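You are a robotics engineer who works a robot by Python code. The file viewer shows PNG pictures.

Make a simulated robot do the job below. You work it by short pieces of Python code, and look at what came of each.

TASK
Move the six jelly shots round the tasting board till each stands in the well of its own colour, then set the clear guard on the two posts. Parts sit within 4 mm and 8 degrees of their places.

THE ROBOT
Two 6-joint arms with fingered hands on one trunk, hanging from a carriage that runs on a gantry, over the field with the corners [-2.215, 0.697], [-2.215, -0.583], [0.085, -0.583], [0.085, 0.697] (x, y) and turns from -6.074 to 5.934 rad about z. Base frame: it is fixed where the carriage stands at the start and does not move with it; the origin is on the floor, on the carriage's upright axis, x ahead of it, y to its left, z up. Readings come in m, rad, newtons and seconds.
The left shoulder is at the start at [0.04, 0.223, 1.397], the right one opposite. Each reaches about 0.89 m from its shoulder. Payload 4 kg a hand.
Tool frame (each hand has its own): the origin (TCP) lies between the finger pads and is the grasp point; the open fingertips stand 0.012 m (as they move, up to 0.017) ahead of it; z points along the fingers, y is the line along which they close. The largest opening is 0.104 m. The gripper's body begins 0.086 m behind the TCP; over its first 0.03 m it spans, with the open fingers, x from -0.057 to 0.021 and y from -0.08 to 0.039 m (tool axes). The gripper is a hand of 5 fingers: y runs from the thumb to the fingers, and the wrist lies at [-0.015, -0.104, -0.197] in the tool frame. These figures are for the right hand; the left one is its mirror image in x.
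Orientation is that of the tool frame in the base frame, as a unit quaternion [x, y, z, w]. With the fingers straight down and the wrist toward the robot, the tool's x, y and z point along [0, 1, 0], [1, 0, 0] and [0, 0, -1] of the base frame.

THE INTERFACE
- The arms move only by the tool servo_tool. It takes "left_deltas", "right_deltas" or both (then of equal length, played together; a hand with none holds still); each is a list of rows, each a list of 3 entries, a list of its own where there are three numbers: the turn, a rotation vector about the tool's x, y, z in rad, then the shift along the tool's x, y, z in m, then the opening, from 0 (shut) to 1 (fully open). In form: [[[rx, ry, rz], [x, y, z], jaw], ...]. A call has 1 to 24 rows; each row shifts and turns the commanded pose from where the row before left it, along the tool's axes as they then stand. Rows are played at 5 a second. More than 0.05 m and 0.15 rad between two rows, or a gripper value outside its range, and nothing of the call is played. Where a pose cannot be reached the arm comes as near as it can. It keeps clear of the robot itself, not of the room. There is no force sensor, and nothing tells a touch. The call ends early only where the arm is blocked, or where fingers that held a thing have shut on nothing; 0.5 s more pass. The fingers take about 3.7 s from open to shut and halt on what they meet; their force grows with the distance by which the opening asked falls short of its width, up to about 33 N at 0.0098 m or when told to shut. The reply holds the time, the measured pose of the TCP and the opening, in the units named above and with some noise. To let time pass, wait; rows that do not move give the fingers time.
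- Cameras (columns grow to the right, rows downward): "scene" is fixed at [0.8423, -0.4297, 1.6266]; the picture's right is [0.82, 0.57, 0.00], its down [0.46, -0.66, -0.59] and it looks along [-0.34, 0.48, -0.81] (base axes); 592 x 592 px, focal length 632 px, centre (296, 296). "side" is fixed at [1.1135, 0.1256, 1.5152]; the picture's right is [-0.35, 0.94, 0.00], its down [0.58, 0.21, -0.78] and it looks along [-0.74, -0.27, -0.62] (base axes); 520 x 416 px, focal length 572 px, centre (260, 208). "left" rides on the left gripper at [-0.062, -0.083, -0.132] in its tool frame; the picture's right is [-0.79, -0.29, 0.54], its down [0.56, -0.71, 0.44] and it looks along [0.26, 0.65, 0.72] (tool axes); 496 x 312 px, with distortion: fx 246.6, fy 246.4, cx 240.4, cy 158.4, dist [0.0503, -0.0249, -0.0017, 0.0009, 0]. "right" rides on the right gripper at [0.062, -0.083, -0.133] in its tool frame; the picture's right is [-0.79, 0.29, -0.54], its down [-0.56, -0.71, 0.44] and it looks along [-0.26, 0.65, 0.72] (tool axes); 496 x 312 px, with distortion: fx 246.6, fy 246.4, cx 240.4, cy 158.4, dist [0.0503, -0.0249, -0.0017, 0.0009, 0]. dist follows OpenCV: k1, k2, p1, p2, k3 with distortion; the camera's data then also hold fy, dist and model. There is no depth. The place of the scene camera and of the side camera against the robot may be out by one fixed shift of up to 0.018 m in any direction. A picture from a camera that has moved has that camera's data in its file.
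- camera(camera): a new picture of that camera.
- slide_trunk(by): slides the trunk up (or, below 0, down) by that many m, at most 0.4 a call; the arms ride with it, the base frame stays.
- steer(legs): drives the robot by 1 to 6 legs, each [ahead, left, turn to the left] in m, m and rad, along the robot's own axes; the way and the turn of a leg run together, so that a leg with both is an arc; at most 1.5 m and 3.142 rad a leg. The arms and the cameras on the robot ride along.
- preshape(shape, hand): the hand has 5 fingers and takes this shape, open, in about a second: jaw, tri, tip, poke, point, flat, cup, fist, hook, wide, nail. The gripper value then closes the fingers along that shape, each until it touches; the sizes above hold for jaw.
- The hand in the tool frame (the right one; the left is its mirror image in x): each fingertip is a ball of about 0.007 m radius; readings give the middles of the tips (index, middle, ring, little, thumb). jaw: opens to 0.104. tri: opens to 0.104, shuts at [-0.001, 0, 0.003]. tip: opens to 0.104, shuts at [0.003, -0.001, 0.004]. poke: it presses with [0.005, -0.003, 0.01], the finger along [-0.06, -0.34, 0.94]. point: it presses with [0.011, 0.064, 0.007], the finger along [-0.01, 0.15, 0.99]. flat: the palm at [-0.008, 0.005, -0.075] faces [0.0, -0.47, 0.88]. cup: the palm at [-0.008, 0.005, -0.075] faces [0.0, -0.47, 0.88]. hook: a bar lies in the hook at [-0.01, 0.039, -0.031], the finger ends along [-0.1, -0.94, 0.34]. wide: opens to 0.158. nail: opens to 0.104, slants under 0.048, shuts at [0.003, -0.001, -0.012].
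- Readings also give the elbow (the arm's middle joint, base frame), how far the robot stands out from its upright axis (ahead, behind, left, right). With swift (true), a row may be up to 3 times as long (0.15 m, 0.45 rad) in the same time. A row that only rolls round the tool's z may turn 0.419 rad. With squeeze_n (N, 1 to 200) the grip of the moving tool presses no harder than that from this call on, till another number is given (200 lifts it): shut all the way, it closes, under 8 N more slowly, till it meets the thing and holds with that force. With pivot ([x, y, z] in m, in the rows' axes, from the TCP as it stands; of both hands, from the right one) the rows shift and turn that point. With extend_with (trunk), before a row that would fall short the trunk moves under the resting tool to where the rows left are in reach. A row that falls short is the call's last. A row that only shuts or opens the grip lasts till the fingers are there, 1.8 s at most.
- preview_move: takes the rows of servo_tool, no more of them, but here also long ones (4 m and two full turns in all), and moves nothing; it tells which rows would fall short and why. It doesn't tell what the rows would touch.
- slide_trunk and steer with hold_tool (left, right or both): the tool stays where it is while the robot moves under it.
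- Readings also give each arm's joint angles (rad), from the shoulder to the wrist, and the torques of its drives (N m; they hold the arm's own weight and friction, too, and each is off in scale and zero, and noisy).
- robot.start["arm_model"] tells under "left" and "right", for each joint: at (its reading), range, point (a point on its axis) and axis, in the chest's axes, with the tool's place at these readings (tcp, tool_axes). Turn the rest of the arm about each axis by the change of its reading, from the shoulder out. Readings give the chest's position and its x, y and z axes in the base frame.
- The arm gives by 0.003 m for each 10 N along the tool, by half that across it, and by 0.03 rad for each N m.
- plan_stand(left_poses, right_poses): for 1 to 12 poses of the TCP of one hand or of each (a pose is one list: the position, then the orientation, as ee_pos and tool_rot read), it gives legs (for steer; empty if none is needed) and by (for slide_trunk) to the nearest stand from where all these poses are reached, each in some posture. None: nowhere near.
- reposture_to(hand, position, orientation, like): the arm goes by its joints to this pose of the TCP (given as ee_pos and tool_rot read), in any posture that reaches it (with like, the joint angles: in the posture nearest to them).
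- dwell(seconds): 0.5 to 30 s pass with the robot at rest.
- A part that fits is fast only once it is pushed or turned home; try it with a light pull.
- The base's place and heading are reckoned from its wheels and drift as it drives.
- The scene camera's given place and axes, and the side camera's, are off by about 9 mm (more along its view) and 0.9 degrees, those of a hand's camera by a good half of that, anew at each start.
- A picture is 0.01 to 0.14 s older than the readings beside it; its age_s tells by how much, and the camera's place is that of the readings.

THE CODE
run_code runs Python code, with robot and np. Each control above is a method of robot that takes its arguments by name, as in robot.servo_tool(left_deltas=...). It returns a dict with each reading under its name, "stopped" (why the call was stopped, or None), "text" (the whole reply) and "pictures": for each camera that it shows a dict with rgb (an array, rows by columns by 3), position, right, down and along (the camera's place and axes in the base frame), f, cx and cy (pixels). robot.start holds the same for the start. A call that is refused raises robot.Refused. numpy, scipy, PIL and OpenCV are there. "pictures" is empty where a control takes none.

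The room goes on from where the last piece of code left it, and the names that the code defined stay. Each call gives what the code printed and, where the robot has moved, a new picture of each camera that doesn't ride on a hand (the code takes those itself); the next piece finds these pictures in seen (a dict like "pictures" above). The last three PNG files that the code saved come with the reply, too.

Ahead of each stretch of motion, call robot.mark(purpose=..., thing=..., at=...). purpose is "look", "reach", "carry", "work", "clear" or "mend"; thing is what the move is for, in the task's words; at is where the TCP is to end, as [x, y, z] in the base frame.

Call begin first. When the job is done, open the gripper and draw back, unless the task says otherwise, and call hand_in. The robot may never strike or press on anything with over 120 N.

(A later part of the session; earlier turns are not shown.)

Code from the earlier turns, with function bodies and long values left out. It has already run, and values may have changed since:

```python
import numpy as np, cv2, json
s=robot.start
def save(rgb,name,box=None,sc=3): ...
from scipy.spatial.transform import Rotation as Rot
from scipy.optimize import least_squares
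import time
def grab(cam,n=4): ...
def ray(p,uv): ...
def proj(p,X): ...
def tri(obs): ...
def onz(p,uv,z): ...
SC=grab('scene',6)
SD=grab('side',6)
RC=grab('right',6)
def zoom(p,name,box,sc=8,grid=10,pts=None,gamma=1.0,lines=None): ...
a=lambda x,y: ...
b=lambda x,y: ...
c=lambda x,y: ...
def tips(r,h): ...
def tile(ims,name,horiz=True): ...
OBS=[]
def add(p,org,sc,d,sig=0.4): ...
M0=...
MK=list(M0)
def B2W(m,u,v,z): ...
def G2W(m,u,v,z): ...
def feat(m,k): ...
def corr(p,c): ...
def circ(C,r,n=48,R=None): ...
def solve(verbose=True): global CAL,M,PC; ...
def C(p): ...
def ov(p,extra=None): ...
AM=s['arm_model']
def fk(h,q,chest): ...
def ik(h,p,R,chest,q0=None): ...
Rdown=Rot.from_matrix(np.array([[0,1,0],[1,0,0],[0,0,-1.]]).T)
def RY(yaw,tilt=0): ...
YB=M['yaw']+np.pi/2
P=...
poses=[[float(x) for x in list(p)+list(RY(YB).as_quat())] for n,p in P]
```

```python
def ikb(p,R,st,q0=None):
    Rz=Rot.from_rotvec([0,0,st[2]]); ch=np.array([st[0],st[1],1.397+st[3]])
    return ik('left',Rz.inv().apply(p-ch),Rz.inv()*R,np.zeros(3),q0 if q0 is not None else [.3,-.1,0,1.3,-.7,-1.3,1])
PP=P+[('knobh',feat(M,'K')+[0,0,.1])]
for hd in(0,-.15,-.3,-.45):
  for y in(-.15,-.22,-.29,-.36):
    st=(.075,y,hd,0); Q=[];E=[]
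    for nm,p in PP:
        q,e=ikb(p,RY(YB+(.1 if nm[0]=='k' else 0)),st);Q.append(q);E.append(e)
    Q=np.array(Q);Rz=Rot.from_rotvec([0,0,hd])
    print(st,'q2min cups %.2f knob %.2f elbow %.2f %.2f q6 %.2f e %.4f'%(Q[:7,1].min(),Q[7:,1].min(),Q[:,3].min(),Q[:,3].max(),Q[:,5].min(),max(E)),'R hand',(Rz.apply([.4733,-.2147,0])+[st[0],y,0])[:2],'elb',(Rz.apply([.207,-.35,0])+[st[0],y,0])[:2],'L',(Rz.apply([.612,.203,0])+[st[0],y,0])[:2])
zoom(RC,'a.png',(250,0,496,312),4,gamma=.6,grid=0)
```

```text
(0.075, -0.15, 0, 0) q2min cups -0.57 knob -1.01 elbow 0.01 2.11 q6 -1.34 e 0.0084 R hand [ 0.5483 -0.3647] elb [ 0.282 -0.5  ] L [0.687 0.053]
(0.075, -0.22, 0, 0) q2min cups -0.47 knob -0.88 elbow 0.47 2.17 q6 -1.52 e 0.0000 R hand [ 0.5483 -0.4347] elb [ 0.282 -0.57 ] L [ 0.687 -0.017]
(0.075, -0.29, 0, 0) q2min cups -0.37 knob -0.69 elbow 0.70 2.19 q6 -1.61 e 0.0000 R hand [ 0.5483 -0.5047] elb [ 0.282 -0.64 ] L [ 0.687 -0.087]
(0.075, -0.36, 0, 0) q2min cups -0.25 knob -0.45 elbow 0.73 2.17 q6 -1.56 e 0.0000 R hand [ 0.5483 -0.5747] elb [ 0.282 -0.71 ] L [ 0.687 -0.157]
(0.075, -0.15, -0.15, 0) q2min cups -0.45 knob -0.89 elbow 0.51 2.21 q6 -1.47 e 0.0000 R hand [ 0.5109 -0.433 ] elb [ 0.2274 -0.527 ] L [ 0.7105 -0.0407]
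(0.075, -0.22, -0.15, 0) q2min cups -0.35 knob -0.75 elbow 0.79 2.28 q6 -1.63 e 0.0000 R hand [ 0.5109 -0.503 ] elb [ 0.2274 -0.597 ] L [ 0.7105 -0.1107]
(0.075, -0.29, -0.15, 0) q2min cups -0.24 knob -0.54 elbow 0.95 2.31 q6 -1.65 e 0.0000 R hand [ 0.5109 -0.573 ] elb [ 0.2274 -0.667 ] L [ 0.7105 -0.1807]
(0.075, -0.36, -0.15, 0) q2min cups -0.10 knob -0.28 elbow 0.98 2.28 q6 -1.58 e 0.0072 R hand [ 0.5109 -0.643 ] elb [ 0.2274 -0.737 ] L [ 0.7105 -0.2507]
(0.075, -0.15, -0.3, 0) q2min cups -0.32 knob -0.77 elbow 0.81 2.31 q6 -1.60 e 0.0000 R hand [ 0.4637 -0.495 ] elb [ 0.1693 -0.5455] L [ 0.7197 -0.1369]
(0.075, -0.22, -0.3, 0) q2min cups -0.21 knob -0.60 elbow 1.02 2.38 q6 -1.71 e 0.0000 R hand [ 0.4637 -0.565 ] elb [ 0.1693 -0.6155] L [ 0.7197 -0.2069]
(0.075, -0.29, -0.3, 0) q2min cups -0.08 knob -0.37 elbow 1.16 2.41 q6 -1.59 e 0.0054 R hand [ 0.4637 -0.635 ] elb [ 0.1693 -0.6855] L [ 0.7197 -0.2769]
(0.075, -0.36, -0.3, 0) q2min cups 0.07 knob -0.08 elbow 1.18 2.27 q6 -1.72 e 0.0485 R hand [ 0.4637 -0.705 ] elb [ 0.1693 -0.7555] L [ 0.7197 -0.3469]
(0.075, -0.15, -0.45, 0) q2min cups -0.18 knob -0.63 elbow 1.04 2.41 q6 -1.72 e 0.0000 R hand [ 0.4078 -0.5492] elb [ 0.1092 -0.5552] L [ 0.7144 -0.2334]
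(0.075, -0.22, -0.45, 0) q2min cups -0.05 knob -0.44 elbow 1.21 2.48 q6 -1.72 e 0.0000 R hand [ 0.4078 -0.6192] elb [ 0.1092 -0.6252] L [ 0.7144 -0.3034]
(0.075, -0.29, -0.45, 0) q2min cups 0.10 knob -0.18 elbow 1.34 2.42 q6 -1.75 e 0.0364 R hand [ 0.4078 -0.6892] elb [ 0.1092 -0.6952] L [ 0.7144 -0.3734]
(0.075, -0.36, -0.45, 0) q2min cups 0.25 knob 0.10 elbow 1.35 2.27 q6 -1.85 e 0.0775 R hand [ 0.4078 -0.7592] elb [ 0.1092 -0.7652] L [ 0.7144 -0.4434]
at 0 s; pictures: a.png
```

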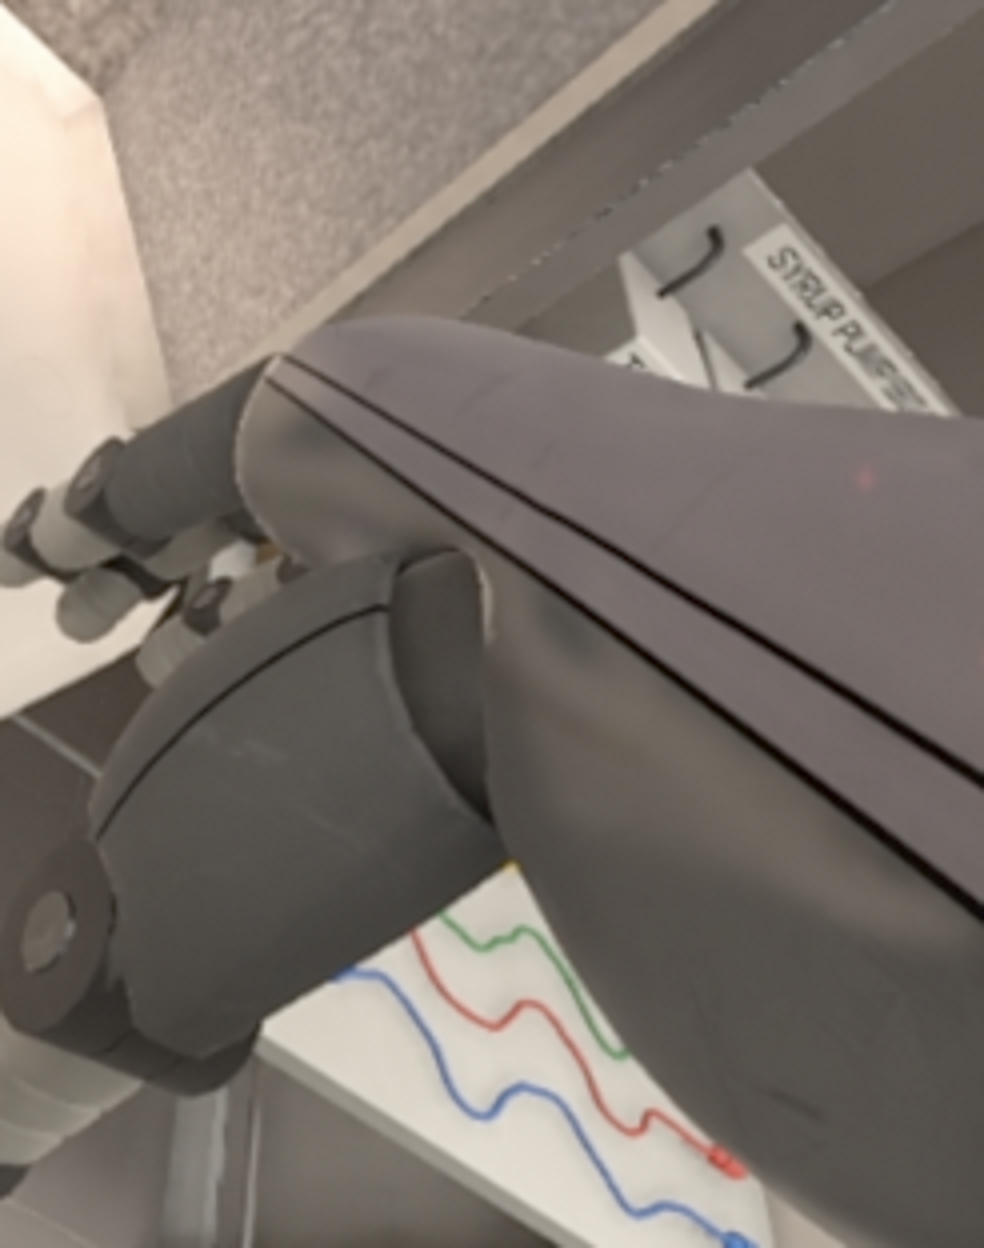

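```python
st=(.07,-.26,-.18,0)
for nm,p in PP:
    print(nm,ikb(p,RY(YB if nm[0]!='k' else .3),st))
robot.mark(purpose='reach',thing='purple jelly shot',at=[float(x) for x in feat(M,'W4')+[0,0,.024]])
r=robot.steer(legs=[[0.093,-0.253,-0.18]]); print(r['text'])
r=robot.preshape(shape='tri',hand='left'); print(r['text'])
SC1=grab('scene',4);SD1=grab('side',4);LC1=grab('left',4); r1=r
zoom(LC1,'a.png',(0,0,496,312),3,grid=0)
```

```text
W0 (array([-0.4029,  0.2124,  0.    ,  2.0521, -0.399 , -1.3809,  1.1906]), np.float64(7.836380220729551e-08))
W0h (array([-0.3543,  0.3032,  0.    ,  2.3095, -0.3139, -1.6808,  1.1239]), np.float64(1.244142928272576e-07))
W3 (array([ 0.1579, -0.145 , -0.    ,  1.5197, -0.7113, -1.3637,  1.0921]), np.float64(1.367785944611749e-08))
W5 (array([ 0.5488, -0.2209, -0.    ,  0.9085, -0.8157, -1.2637,  1.3228]), np.float64(5.913148027252612e-08))
W5h (array([ 0.5727, -0.2553,  0.    ,  1.1616, -0.8044, -1.4712,  1.1346]), np.float64(2.5145497401312545e-08))
park (array([ 0.1986,  0.0949,  0.    ,  1.4419, -0.4731, -1.3219,  1.0956]), np.float64(2.1952674364161566e-08))
park2 (array([ 0.5295, -0.0339, -0.    ,  0.9487, -0.6325, -1.2039,  1.2177]), np.float64(4.598850559504264e-08))
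knob (array([-0.2217, -0.3794, -0.    ,  1.8663, -0.6286, -1.0271,  0.4376]), np.float64(6.253398890443738e-08))
knobh (array([-0.1332, -0.5303, -0.    ,  2.1336, -0.6809, -1.2864,  0.1842]), np.float64(8.595853070368566e-08))
time: 2.2
left_ee_pos: [0.7078, -0.1705, 1.1885]
left_tool_rot: [0.768, 0.64, 0.0, -0.001]
left_finger_gap: 0.1035
left_shape: jaw
left_fingertips: [[-0.0108, 0.0584, 0.0026], [0.0101, 0.0594, 0.0039], [0.0311, 0.0587, -0.0001], [0.055, 0.0546, -0.0178], [0.0002, -0.059, 0.0025]]
left_joint angles: [0.737, -0.206, 0.0, 1.717, -0.211, -1.803, -0.03]
left_joint torques: [24.97, -1.33, 0.16, 7.83, -0.7, 0.62, 0.2]
left_elbow: [0.3816, -0.1607, 1.1694]
right_ee_pos: [0.496, -0.5572, 1.1644]
right_tool_rot: [0.768, 0.64, -0.001, 0.0]
right_finger_gap: 0.1037
right_shape: jaw
right_fingertips: [[0.0108, 0.0573, 0.0036], [-0.0098, 0.0586, 0.0037], [-0.0312, 0.0593, -0.0008], [-0.0553, 0.0554, -0.0184], [-0.0004, -0.0591, 0.0016]]
right_joint angles: [0.447, 0.377, 0.0, 2.215, -2.74, 1.972, -2.901]
right_joint torques: [12.97, 2.92, -0.44, 4.49, 0.28, -0.69, 0.0]
right_elbow: [0.2091, -0.6435, 1.126]
trunk travel left (down, up): [-0.57, 0.23]
robot x, y, heading: [0.0683, -0.2588, -0.179]
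stands out: [0.687, 0.094, 0.289, 0.417]
chest position: [0.0693, -0.2608, 1.3979]
chest axes: [[0.9837, -0.1796, 0.0], [0.1796, 0.9837, -0.0001], [0.0, 0.0001, 1.0]]
time: 3.1
left_ee_pos: [0.7079, -0.1708, 1.1885]
left_tool_rot: [0.768, 0.64, 0.0, -0.001]
left_finger_gap: 0.1036
left_shape: tri
left_fingertips: [[-0.0108, 0.0584, 0.0026], [0.0101, 0.0594, 0.0039], [0.0264, -0.0067, -0.0516], [0.0423, -0.0095, -0.0569], [0.0002, -0.059, 0.0025]]
left_joint angles: [0.735, -0.206, 0.0, 1.717, -0.211, -1.803, -0.03]
left_joint torques: [26.03, -2.33, 0.5, 7.45, -0.69, 0.61, 0.17]
left_elbow: [0.3823, -0.1617, 1.1681]
right_ee_pos: [0.4962, -0.5576, 1.1644]
right_tool_rot: [0.768, 0.64, -0.001, 0.0]
right_finger_gap: 0.1037
right_shape: jaw
right_fingertips: [[0.0108, 0.0573, 0.0036], [-0.0098, 0.0586, 0.0037], [-0.0312, 0.0593, -0.0008], [-0.0553, 0.0554, -0.0184], [-0.0004, -0.0591, 0.0016]]
right_joint angles: [0.447, 0.377, 0.0, 2.215, -2.74, 1.972, -2.901]
right_joint torques: [13.05, 3.13, -0.79, 4.41, 0.29, -0.75, 0.0]
right_elbow: [0.2091, -0.6435, 1.126]
trunk travel left (down, up): [-0.57, 0.23]
robot x, y, heading: [0.0685, -0.2593, -0.181]
stands out: [0.687, 0.094, 0.289, 0.417]
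chest position: [0.0695, -0.2612, 1.3979]
chest axes: [[0.9837, -0.1797, 0.0], [0.1797, 0.9837, 0.0], [0.0, 0.0, 1.0]]
at 3 s; pictures: scene, side, a.png
```

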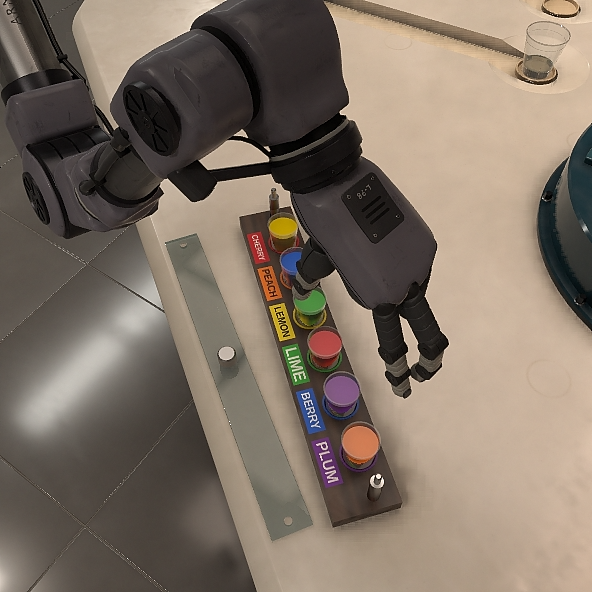

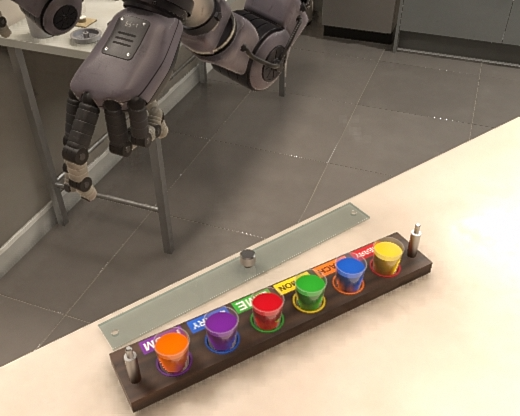

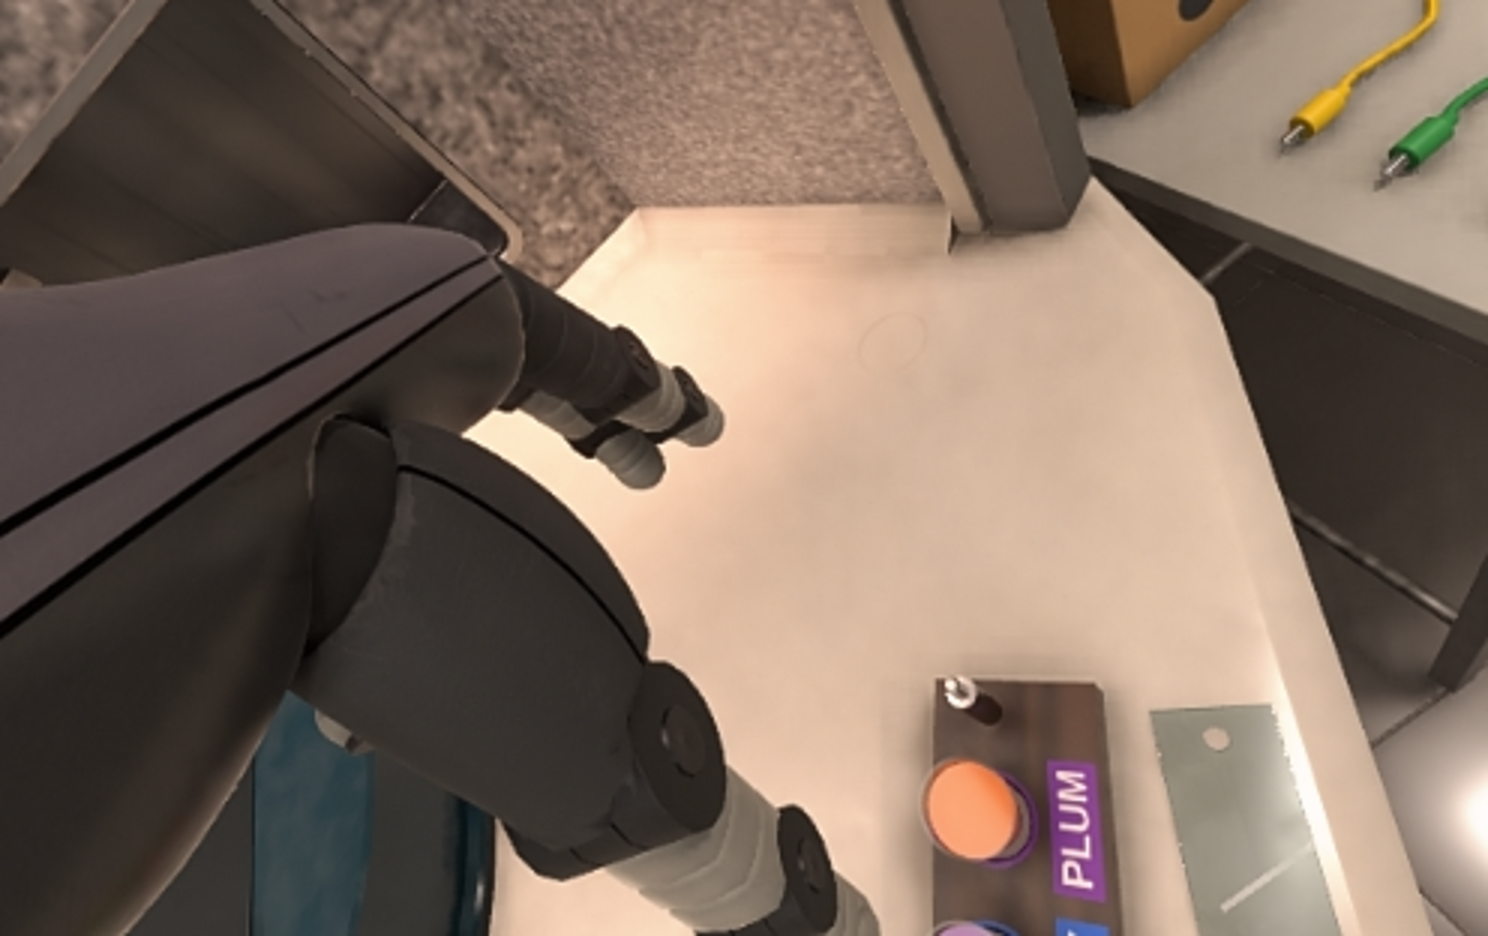

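```python
from scipy.spatial.transform import Slerp
def pose(r): return np.array(r['left_ee_pos']),Rot.from_quat(r['left_tool_rot'])
CUR=r1; CP,CR=pose(CUR); JAW=1.0
def rows_from(p0,R0,Ps,Rs,Js):
    rows=[]
    for p,R,j in zip(Ps,Rs,Js):
        rows.append([[float(x) for x in (R0.inv()*R).as_rotvec()],[float(x) for x in R0.inv().apply(p-p0)],float(j)]); p0,R0=p,R
    return rows
def ease(n):
    t=np.arange(1,n+1)/n; return 3*t**2-2*t**3
def curve(pts,rad=.03):
    pts=[np.array(p,float) for p in pts]; out=[pts[0]]
    for i in range(1,len(pts)-1):
        a_,b_,c_=pts[i-1:i+2]; l1,l2=np.linalg.norm(b_-a_),np.linalg.norm(c_-b_)
        d1=min(rad,l1*(.9 if i==1 else .5)); d2=min(rad,l2*(.9 if i==len(pts)-2 else .5))
        s_=b_+(a_-b_)/l1*d1; e_=b_+(c_-b_)/l2*d2
        for t in np.linspace(0,1,12): out.append((1-t)**2*s_+2*t*(1-t)*b_+t*t*e_)
    out.append(pts[-1]); out=np.array(out); L=np.r_[0,np.cumsum(np.linalg.norm(np.diff(out,axis=0),axis=1))]
    return out,L
def plan(pts,R=None,jaw=None,step=.03,rad=.03,n=None,jfrac=1.0):
    R=CR if R is None else R; jaw=JAW if jaw is None else jaw
    out,L=curve([CP]+list(pts),rad); ang=(CR.inv()*R).magnitude()
    n=n or int(min(24,max(2,np.ceil(1.5*L[-1]/step),np.ceil(1.5*ang/.14))))
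    e=ease(n); Ps=np.array([np.interp(e*L[-1],L,out[:,k]) for k in range(3)]).T
    Rs=Slerp([0,1],Rot.concatenate([CR,R]))(np.clip(e,0,1))
    Js=JAW+(jaw-JAW)*np.clip(np.arange(1,n+1)/n/jfrac,0,1)
    return rows_from(CP,CR,Ps,[Rs[i] for i in range(n)],Js),Ps[-1],R,jaw
def go(pts,R=None,jaw=None,sq=None,**kw):
    global CUR,CP,CR,JAW
    rows,p,R,jaw=plan(pts,R,jaw,**kw)
    pv=robot.preview_move(left_deltas=rows)
    if 'every row is in reach' not in pv['text']: raise RuntimeError(pv['text'])
    a={} if sq is None else dict(squeeze_n=sq)
    CUR=robot.servo_tool(left_deltas=rows,**a); CP,CR,JAW=p,R,jaw
    mp,mR=pose(CUR)
    print('t',CUR['time'],'n',len(rows),'pos',mp,'err mm',np.round((mp-CP)*1e3,1),'rot err',(mR*CR.inv()).as_rotvec(),'gap',CUR['left_finger_gap'],'chest',CUR['chest position'][2],CUR['stopped'])
    if CUR['stopped']: raise RuntimeError(CUR['text'])
    return CUR
def mark(purpose,thing,at): robot.mark(purpose=purpose,thing=thing,at=[float(x) for x in at])
RG=RY(YB)
for nm,p in PP:
    print(nm,robot.preview_move(left_deltas=rows_from(CP,CR,[p],[RG if nm[0]!='k' else RY(-.6)],[1]))['text'].split('\nleft fingertips')[0])
W=[feat(M,'W%d'%i) for i in range(6)]
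Z=np.array([0,0,1.])
mark('reach','purple jelly shot',W[4]+Z*.024)
r2=go([W[4]+Z*.13,W[4]+Z*.075],RG,.70,step=.045)
print(r2['text'],list(r2['pictures']))
SC2=grab('scene',4);SD2=grab('side',4);LC2=grab('left',4)
zoom(LC2,'a.png',(0,0,496,312),3,grid=0,pts=ov(dict(LC2,name='none')) if CAL.setdefault('none',np.zeros(6)) is not None else None)
```

```text
W0 every row is in reach
W0h every row is in reach
W3 left hand would fall short: row 1 (row 1: the arm would meet the robot's body; short by 0.172 m and 0.559 rad; another posture of the arm reaches the last pose; with extend_with the robot looks for a place from which the rows are in reach)
W5 every row is in reach
W5h every row is in reach
park every row is in reach
park2 every row is in reach
knob every row is in reach
knobh every row is in reach
Traceback (most recent call last):
  File "code13", line 47, in <module>
    r2=go([W[4]+Z*.13,W[4]+Z*.075],RG,.70,step=.045)
  File "code13", line 33, in go
    if 'every row is in reach' not in pv['text']: raise RuntimeError(pv['text'])
                                                  ^^^^^^^^^^^^^^^^^^^^^^^^^^^^^^
RuntimeError: left hand would fall short: row 9, 10, 11, 12 (row 9: the arm would meet the robot's body; short by 0.018 m and 0.07 rad; another posture of the arm reaches the last pose; with extend_with the robot looks for a place from which the rows are in reach)
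left fingertips at the last pose, as now bent (base frame): [[0.71, -0.058, 0.957], [0.695, -0.044, 0.956], [0.64, -0.085, 1.011], [0.626, -0.076, 1.017], [0.627, -0.141, 0.958]]
at 3 s; pictures: scene, side
```

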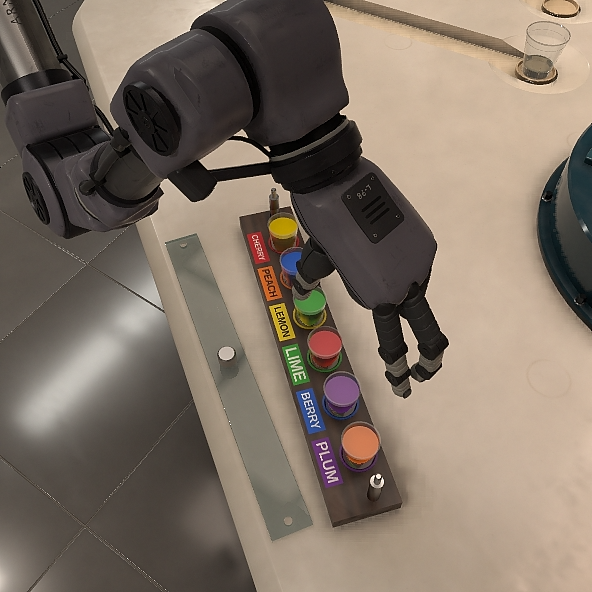

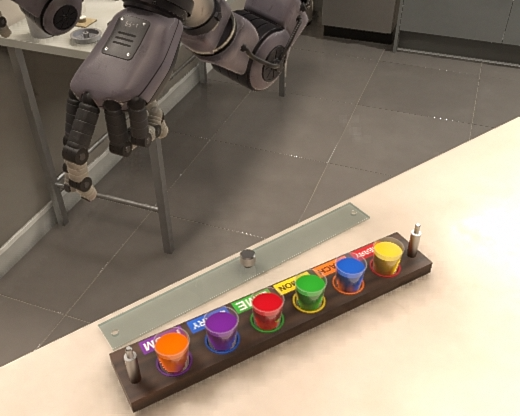

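```python
st=(.0695,-.261,-.1807,0)
def ok(p,R):
    t=robot.preview_move(left_deltas=rows_from(CP,CR,[p],[R],[1]))['text']
    return 'OK' if 'every row is in reach' in t else ('body' if 'body' in t else t[:120])
t0=time.time()
for yaw in(50,40,30,20):
    for i in range(6):
        o=[]
        for z in(.02,.11):
            p=W[i]+Z*z; R=RY(np.radians(yaw)); o.append((ok(p,R),np.round(ikb(p,R,st)[0][:2],2)))
        print(yaw,i,o)
print(time.time()-t0)
```

```text
50 0 [('OK', array([-0.4 ,  0.22])), ('OK', array([-0.36,  0.31]))]
50 1 [('OK', array([-0.2 ,  0.05])), ('OK', array([-0.11,  0.07]))]
50 2 [('OK', array([-0.01, -0.06])), ('OK', array([ 0.07, -0.08]))]
50 3 [('body', array([ 0.16, -0.14])), ('body', array([ 0.23, -0.17]))]
50 4 [('body', array([ 0.34, -0.19])), ('body', array([ 0.39, -0.22]))]
50 5 [('OK', array([ 0.55, -0.22])), ('OK', array([ 0.57, -0.25]))]
40 0 [('OK', array([-0.46,  0.28])), ('OK', array([-0.44,  0.43]))]
40 1 [('OK', array([-0.24,  0.1 ])), ('OK', array([-0.16,  0.13]))]
40 2 [('OK', array([-0.05, -0.03])), ('OK', array([ 0.03, -0.04]))]
40 3 [('OK', array([ 0.12, -0.12])), ('OK', array([ 0.2 , -0.15]))]
40 4 [('body', array([ 0.3 , -0.18])), ('body', array([ 0.36, -0.21]))]
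40 5 [('OK', array([ 0.5 , -0.21])), ('OK', array([ 0.53, -0.24]))]
30 0 [('OK', array([-0.51,  0.36])), ('OK', array([-0.54,  0.58]))]
30 1 [('OK', array([-0.28,  0.15])), ('OK', array([-0.21,  0.21]))]
30 2 [('OK', array([-0.09,  0.01])), ('OK', array([-0.  ,  0.01]))]
30 3 [('OK', array([ 0.09, -0.09])), ('OK', array([ 0.17, -0.11]))]
30 4 [('OK', array([ 0.26, -0.15])), ('OK', array([ 0.33, -0.19]))]
30 5 [('OK', array([ 0.46, -0.19])), ('OK', array([ 0.49, -0.23]))]
20 0 [('OK', array([-0.57,  0.45])), ('OK', array([-1.06,  1.5 ]))]
20 1 [('OK', array([-0.32,  0.22])), ('OK', array([-0.27,  0.32]))]
20 2 [('OK', array([-0.12,  0.06])), ('OK', array([-0.04,  0.08]))]
20 3 [('OK', array([ 0.06, -0.05])), ('OK', array([ 0.14, -0.07]))]
20 4 [('OK', array([ 0.24, -0.13])), ('OK', array([ 0.3 , -0.15]))]
20 5 [('OK', array([ 0.43, -0.17])), ('OK', array([ 0.47, -0.2 ]))]
3.753063678741455
at 3 s; pictures: scene, side
```

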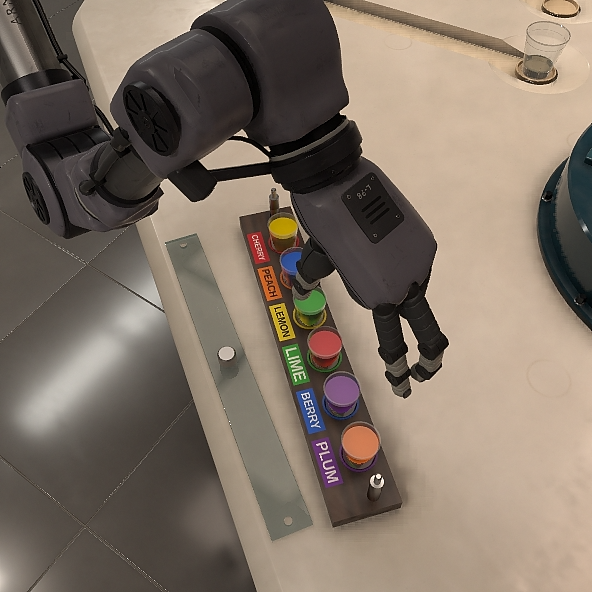

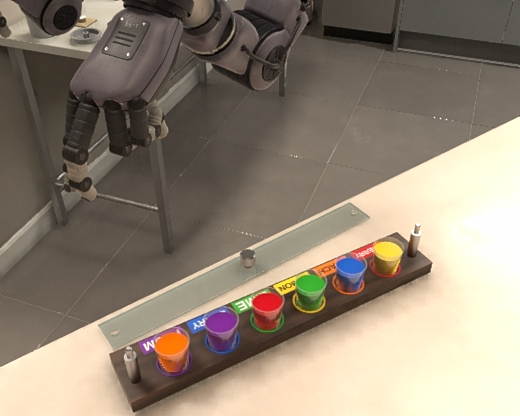

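```python
RW=[RY(np.radians(a_)) for a_ in(38,35,31,27,24,25)]
mark('reach','purple jelly shot',W[4]+Z*.024)
r2=go([W[4]+Z*.13,W[4]+Z*.072],RW[4],.68,step=.045)
print(r2['text'],list(r2['pictures']))
SC2=grab('scene',4);SD2=grab('side',4);LC2=grab('left',4)
CAL['left']=np.zeros(6)
zoom(LC2,'a.png',(0,0,496,312),3,grid=0,pts=ov(LC2))
def tipview(r,ps,name,sc=8,idx=(0,1,4),mar=22,extra=None):
    T=tips(r,'left'); ims=[]
    for p in ps:
        q=C(p); uv=proj(q,T); pts=[uv]
        for i in idx:
            d=T[i]-q['position']; Rr=Rot.align_vectors([d/np.linalg.norm(d)],[Z])[0]; pts.append(proj(q,circ(T[i],.007,16,Rr)))
        if extra is not None: pts.append(proj(q,extra))
        lo=(uv.min(0)-mar).astype(int);hi=(uv.max(0)+mar).astype(int); box=(int(lo[0]),int(lo[1]),int(hi[0]),int(hi[1])); print(p['name'],box,uv[list(idx)].round(1).tolist())
        ims.append(zoom(p,None,box,sc,pts=np.vstack(pts),gamma=.65))
    tile(ims,name)
tipview(r1,(SC1,SD1),'b.png',5);tipview(r2,(SC2,SD2),'c.png',8)
```

```text
t 5.4 n 9 pos [ 0.6662 -0.096   0.9554] err mm [ 1.2 -0.4 -1.6] rot err [-0.0033 -0.005   0.0014] gap 0.0706 chest 1.3979 None
time: 5.4
left_ee_pos: [0.6662, -0.096, 0.9554]
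left_tool_rot: [0.544, 0.839, 0.0, 0.003]
left_finger_gap: 0.0706
left_shape: tri
left_fingertips: [[-0.01, 0.0419, 0.0038], [0.0101, 0.0422, 0.0046], [0.0258, -0.0072, -0.0558], [0.0419, -0.0088, -0.0622], [-0.0007, -0.0417, 0.0024]]
left_joint angles: [0.272, -0.157, 0.0, 1.569, -0.518, -1.297, 0.604]
left_joint torques: [18.37, -1.48, 0.46, 10.13, -1.75, 0.59, 0.15]
left_elbow: [0.2582, -0.1258, 1.0773]
right_ee_pos: [0.4961, -0.5577, 1.1644]
right_tool_rot: [0.768, 0.64, -0.001, 0.0]
right_finger_gap: 0.1037
right_shape: jaw
right_fingertips: [[0.0108, 0.0573, 0.0036], [-0.0098, 0.0586, 0.0037], [-0.0312, 0.0593, -0.0008], [-0.0553, 0.0554, -0.0184], [-0.0004, -0.0591, 0.0016]]
right_joint angles: [0.447, 0.377, 0.0, 2.215, -2.74, 1.972, -2.901]
right_joint torques: [13.22, 3.13, -0.74, 4.16, 0.29, -0.74, 0.0]
right_elbow: [0.2091, -0.6435, 1.126]
left joints allow a turn about the tool's z of: [2.967, -2.269]
trunk travel left (down, up): [-0.57, 0.23]
robot x, y, heading: [0.0685, -0.2593, -0.181]
stands out: [0.614, 0.094, 0.334, 0.417]
chest position: [0.0694, -0.2612, 1.3979]
chest axes: [[0.9837, -0.1797, -0.0001], [0.1797, 0.9837, -0.0001], [0.0001, 0.0001, 1.0]] []
scene (280, 229, 441, 409) [[402.0, 387.7], [419.9, 372.2], [302.5, 292.0]]
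side (50, 90, 182, 215) [[72.9, 185.2], [88.9, 193.6], [160.6, 132.0]]
scene (287, 295, 402, 413) [[378.1, 391.7], [380.1, 377.1], [309.1, 373.2]]
side (189, 240, 273, 355) [[211.9, 333.2], [228.5, 332.9], [218.7, 282.4]]
at 5 s; pictures: scene, side, a.png, b.png, c.png
```

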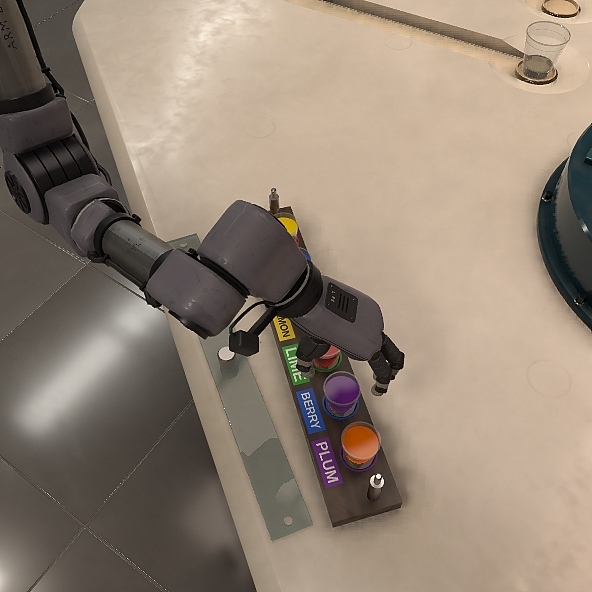

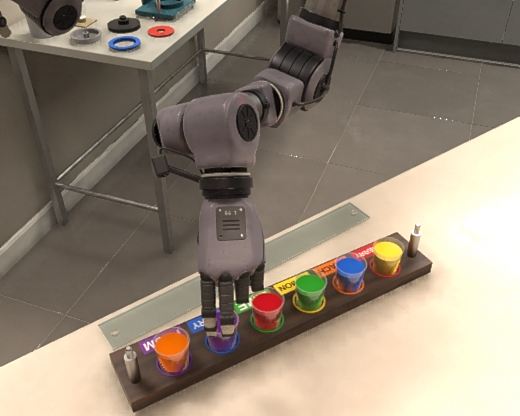

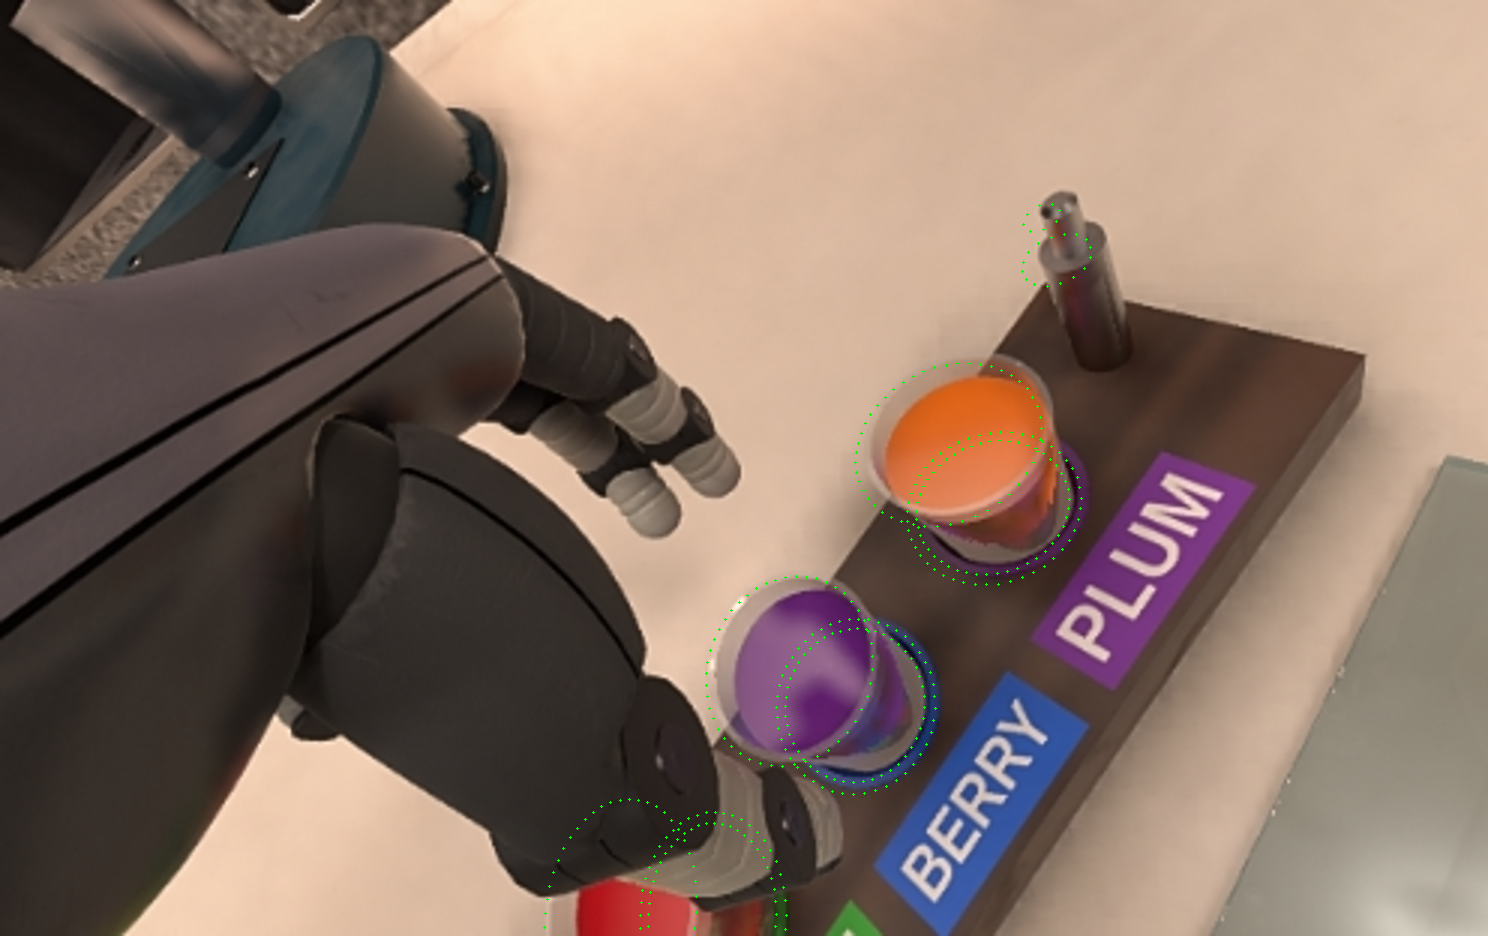

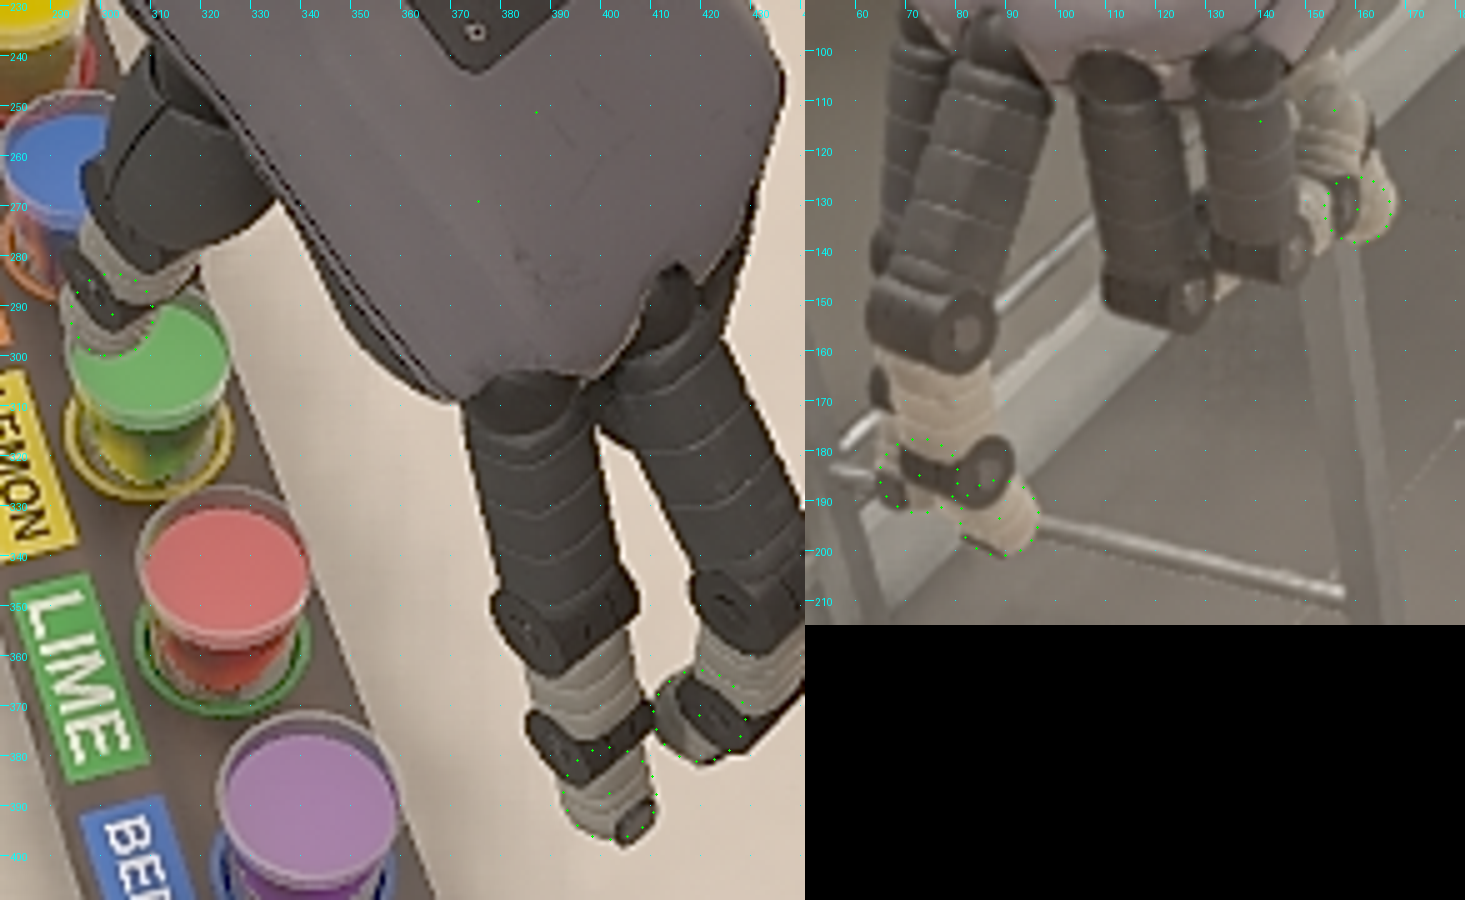

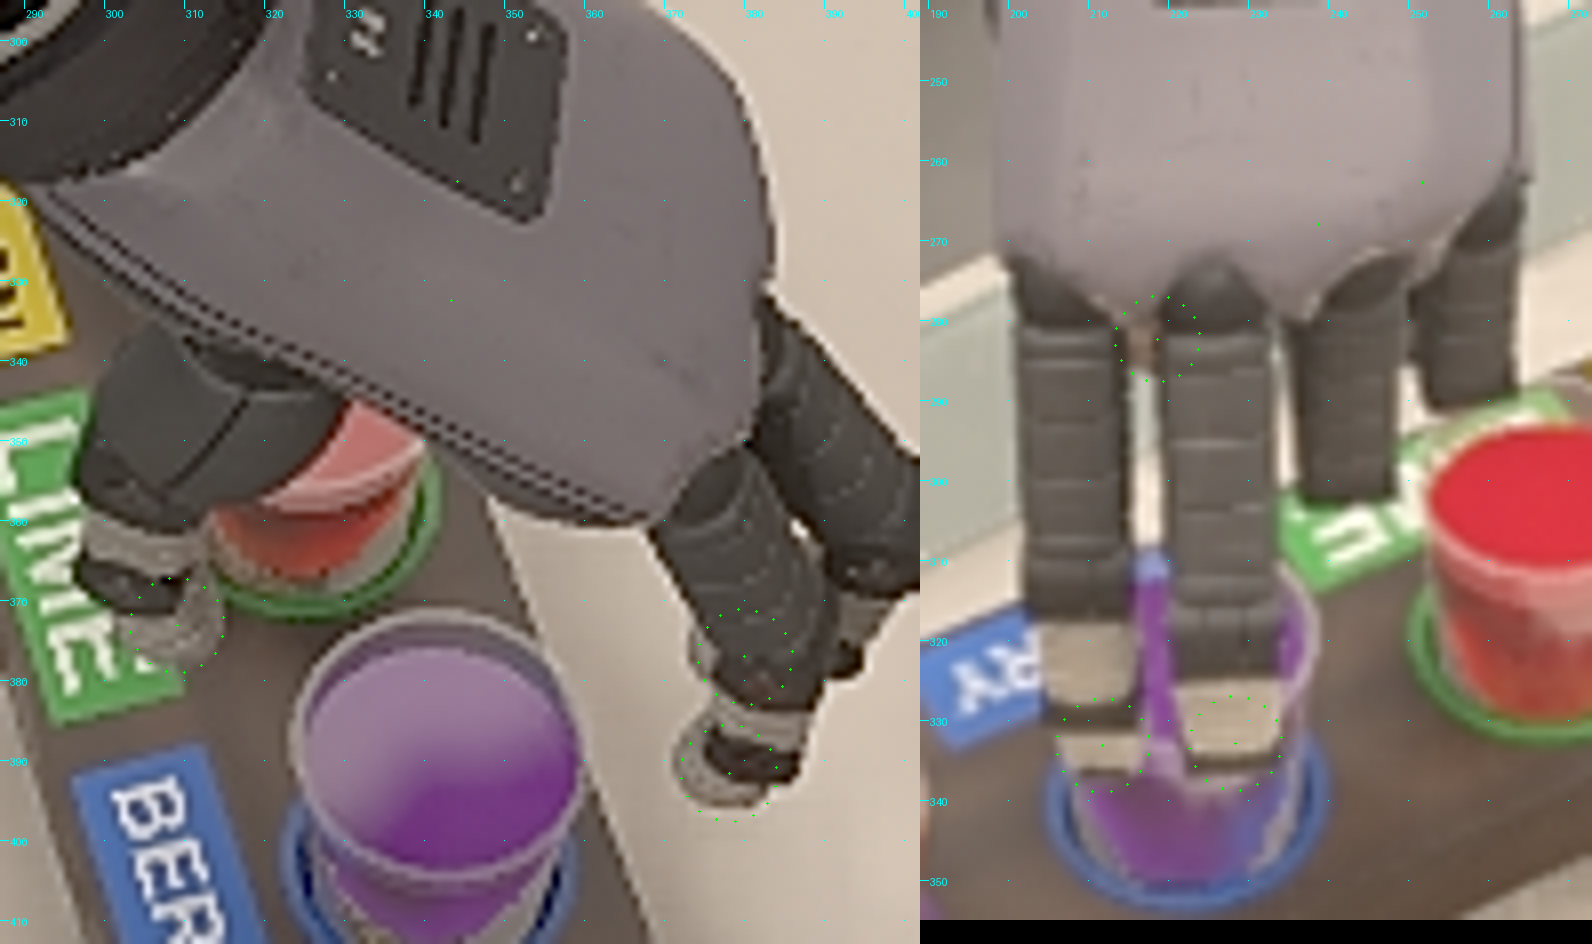

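```python
add(LC2,(0,0),3,dict(L5Bf=(1164,451),L5Bn=(1256,485),L5An=(1112,690),L5Af=(1032,640),L4Bf=(1010,672),L4Bn=(1089,726),L4Af=(874,865),TBn=(1366,354),PB=(1058,204),SB=(1072,245),R4=(793,668),R5=(960,438),GBf=(1446,457)),.6)
add(LC1,(0,0),3,dict(L5Bf=(1047,761),L5Bn=(1097,762),L5An=(1105,900),L5Af=(1053,897),L4Bf=(1055,922),L4Bn=(1107,925),TBf=(935,679),TBn=(1097,683),SB=(960,692),R5=(971,808),HB=(1216,739),GBf=(1149,711),GBn=(1275,704)),.6)
T1,T2=tips(r1,'left'),tips(r2,'left')
for p,TT,d in((SC2,T2,{0:(377.5,389.8),4:(308.3,371.9)}),(SD2,T2,{0:(211.5,331),1:(228,332.5)}),(SC1,T1,{0:(401.8,388),4:(301.6,291),1:(419.6,372.4)}),(SD1,T1,{1:(89.2,193.8),4:(161.4,131.4)}),(LC2,T2,{0:(238,157),1:(218,170.7)}),(LC1,T1,{0:(233,140.7),1:(213.3,155)})):
    for i,uv in d.items(): OBS.append((p,TT[i],np.array(uv),1.6 if p['name']=='left' else 1.))
CN=['scene','side','right','left']; OLD=[id(SC),id(SD),id(RC)]
def solve(verbose=True):
    global M,CAL,PC,ODO
    hp=[]
    for o in OBS:
        if o[0]['name'] in('right','left') and not any(o[0] is h for h in hp): hp.append(o[0])
    n=len(MK)
    def unpack(x):
        return dict(zip(MK,x[:n])),{c:x[n+6*i:n+6*i+6] for i,c in enumerate(CN)},{id(h):x[n+27+6*i:n+33+6*i] for i,h in enumerate(hp)},x[n+24:n+27]
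    def res(x):
        m,cal,pc,od=unpack(x); r=[];cache={}; Ro=Rot.from_rotvec([0,0,od[2]]).as_matrix(); to=np.array([od[0],od[1],0])
        for p,k,uv,sig in OBS:
            if id(p) not in cache:
                q=corr(p,cal[p['name']])
                if id(p) in pc: q=corr(q,pc[id(p)])
                if p is RC:
                    q['position']=Ro@q['position']+to
                    for a_ in('right','down','along'): q[a_]=Ro@q[a_]
                cache[id(p)]=q
            q=cache[id(p)]
            if isinstance(k,str):
                if k[0]=='R': e=proj(q,circ(feat(m,k),.023)); pr=(e.min(0)+e.max(0))/2
                else: pr=proj(q,feat(m,k))[0]
            else: pr=proj(q,Ro@k+to if id(p) in OLD else k)[0]
            r+=list((pr-uv)/sig)
        for c in CN:
            h=c in('left','right'); r+=list(cal[c][:3]/(np.array([.003,.003,.005]) if h else .012))+list(cal[c][3:]/(.006 if h else .011))
        for v in pc.values(): r+=list(v[:3]/.0004)+list(v[3:]/.0012)
        r+=list(od/.003)
        for k in MK: r.append((m[k]-M0[k])/(.0005 if k[:2] in('du','dv','pv','gt','rr') else 1))
        return np.array(r)
    x0=np.r_[[M[k] for k in MK],np.concatenate([CAL[c] for c in CN]),np.zeros(3+6*len(hp))]
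    so=least_squares(res,x0,loss='soft_l1',f_scale=2,x_scale=.01)
    M,CAL,PC,ODO=unpack(so.x); sd=np.sqrt(np.diag(np.linalg.inv(so.jac.T@so.jac)))
    print({k:(round(float(M[k]),4),round(float(e),4)) for k,e in zip(MK,sd)}); print(CAL); print(list(PC.values()),ODO)
    r=res(so.x)[:2*len(OBS)].reshape(-1,2); print('rms',np.sqrt((r**2).mean()))
    for o,e in zip(OBS,r):
        if np.linalg.norm(e)>2: print(o[0]['name'],o[1],e*o[3])
solve()
Wn=[feat(M,'W%d'%i) for i in range(6)]; print((np.array(Wn)-W)*1e3); W=Wn
for p,r in((LC1,r1),(LC2,r2)):
    mp,mR=pose(r); print(mR.inv().apply(p['position']-mp),mR.inv().apply(np.array([p['right'],p['down'],p['along']])))
```

```text
{'bx': (0.5858, 0.0006), 'by': (-0.0284, 0.0007), 'bz': (0.8844, 0.0008), 'yaw': (-0.6969, 0.0025), 'pitch': (0.07, 0.0002), 'hl': (0.0302, 0.0001), 'ln': (-0.0507, 0.0003), 'lf': (-0.0286, 0.0003), 'BL': (0.2447, 0.0005), 'Bn': (-0.0537, 0.0004), 'Bf': (0.0303, 0.0004), 'th': (0.0215, 0.0004), 'pd': (0.2277, 0.0005), 'pv': (0.0002, 0.0003), 'sh': (0.0464, 0.0005), 'ph': (0.0614, 0.0004), 'rh': (0.0404, 0.0003), 'gx': (0.5036, 0.0007), 'gy': (-0.1223, 0.0008), 'gyaw': (-0.5947, 0.0025), 'GL': (0.2424, 0.0006), 'GW': (0.0258, 0.0002), 'gt': (0.0033, 0.0006), 'kh': (0.0271, 0.0008), 'rr': (0.024, 0.0005), 'du0': (-0.0002, 0.0004), 'dv0': (-0.0001, 0.0004), 'du1': (-0.0001, 0.0004), 'dv1': (0.0, 0.0004), 'du2': (-0.0002, 0.0003), 'dv2': (0.0002, 0.0003), 'du3': (-0.0003, 0.0003), 'dv3': (-0.0001, 0.0003), 'du4': (-0.0002, 0.0003), 'dv4': (-0.0, 0.0003), 'du5': (-0.0004, 0.0003), 'dv5': (-0.0001, 0.0003)}
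{'scene': array([-0.0087, -0.0085,  0.0146, -0.0037,  0.0002,  0.0104]), 'side': array([-0.0011,  0.0065,  0.0115, -0.0037, -0.0008,  0.0032]), 'right': array([-0.0024,  0.0006, -0.006 , -0.0072,  0.0006,  0.001 ]), 'left': array([ 0.0003,  0.0007,  0.0049, -0.0007, -0.0053, -0.0032])}
[array([-0.    ,  0.    , -0.    , -0.0002,  0.    ,  0.    ]), array([-0.0002,  0.0002, -0.    , -0.0005, -0.0004,  0.0003]), array([ 0.0002, -0.0002,  0.0001,  0.0005,  0.0002, -0.0004])] [ 0.001   0.0002 -0.0004]
rms 0.7388440252827414
scene TBn [ 1.3013 -0.5127]
side GBf [-0.5741 -0.8915]
side L0Bn [-0.6861  0.9505]
left L5Af [ 0.4956 -1.1095]
left L4Bf [ 0.2402 -1.7278]
[[ 1.4954  0.1098 -0.5718]
 [ 1.4403  0.0275 -0.5718]
 [ 1.3852 -0.0547 -0.5718]
 [ 1.3301 -0.137  -0.5718]
 [ 1.275  -0.2192 -0.5718]
 [ 1.2199 -0.3015 -0.5718]]
[-0.0594 -0.0834 -0.1316] [[-0.7893 -0.2864  0.543 ]
 [ 0.5571 -0.706   0.4374]
 [ 0.2581  0.6478  0.7167]]
[-0.0614 -0.0835 -0.1324] [[-0.7878 -0.287   0.545 ]
 [ 0.5589 -0.705   0.4368]
 [ 0.2589  0.6486  0.7157]]
at 5 s; pictures: none, as the robot has not moved
```

```python
def sync():
    global CP,CR
    CP,CR=pose(CUR)
def grip(j,sq=None,n=1):
    global CUR,JAW
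    a={} if sq is None else dict(squeeze_n=sq)
    CUR=robot.servo_tool(left_deltas=[[[0,0,0],[0,0,0],float(j)]]*n,**a); JAW=j
    mp,mR=pose(CUR)
    print('t',CUR['time'],'pos',mp,'err mm',np.round((mp-CP)*1e3,1),'rot err',(mR*CR.inv()).as_rotvec(),'gap',CUR['left_finger_gap'],np.array(CUR['left_fingertips'])[[0,1,4]].tolist(),CUR['stopped'])
    return CUR
GZ=.028
sync()
mark('reach','purple jelly shot',W[4]+Z*GZ)
r3=go([W[4]+Z*GZ],RW[4],.62,step=.02)
LC3=grab('left',3)
r4=grip(0,6)
LC4=grab('left',3);SC4=grab('scene',3);SD4=grab('side',3)
for p,r in((LC3,r3),(LC4,r4)):
    mp,mR=pose(r); print(mR.inv().apply(p['position']-mp))
tile([zoom(p,None,(170,20,496,312),3,grid=0,pts=ov(p)) for p in(LC3,LC4)],'a.png')
tipview(r4,(SC4,SD4),'b.png',8,extra=circ(feat(M,'R4'),.023))
```

```text
t 6.7 n 4 pos [ 0.6649 -0.0967  0.9138] err mm [-1.3 -0.9  1.4] rot err [0.0005 0.0044 0.0014] gap 0.0627 chest 1.3979 None
t 8.6 pos [ 0.6648 -0.0967  0.9137] err mm [-1.4 -0.9  1.3] rot err [0.0016 0.0061 0.0014] gap 0.0362 [[-0.0082, 0.0249, 0.0046], [0.0105, 0.024, 0.0041], [0.0001, -0.0275, 0.0028]] None
[-0.062  -0.0812 -0.1316]
[-0.0618 -0.0813 -0.1317]
scene (296, 313, 382, 425) [[359.1, 403.2], [360.2, 389.5], [318.2, 389.8]]
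side (193, 261, 273, 364) [[215.5, 342.3], [230.0, 340.6], [221.2, 309.9]]
at 9 s; pictures: scene, side, a.png, b.png
```

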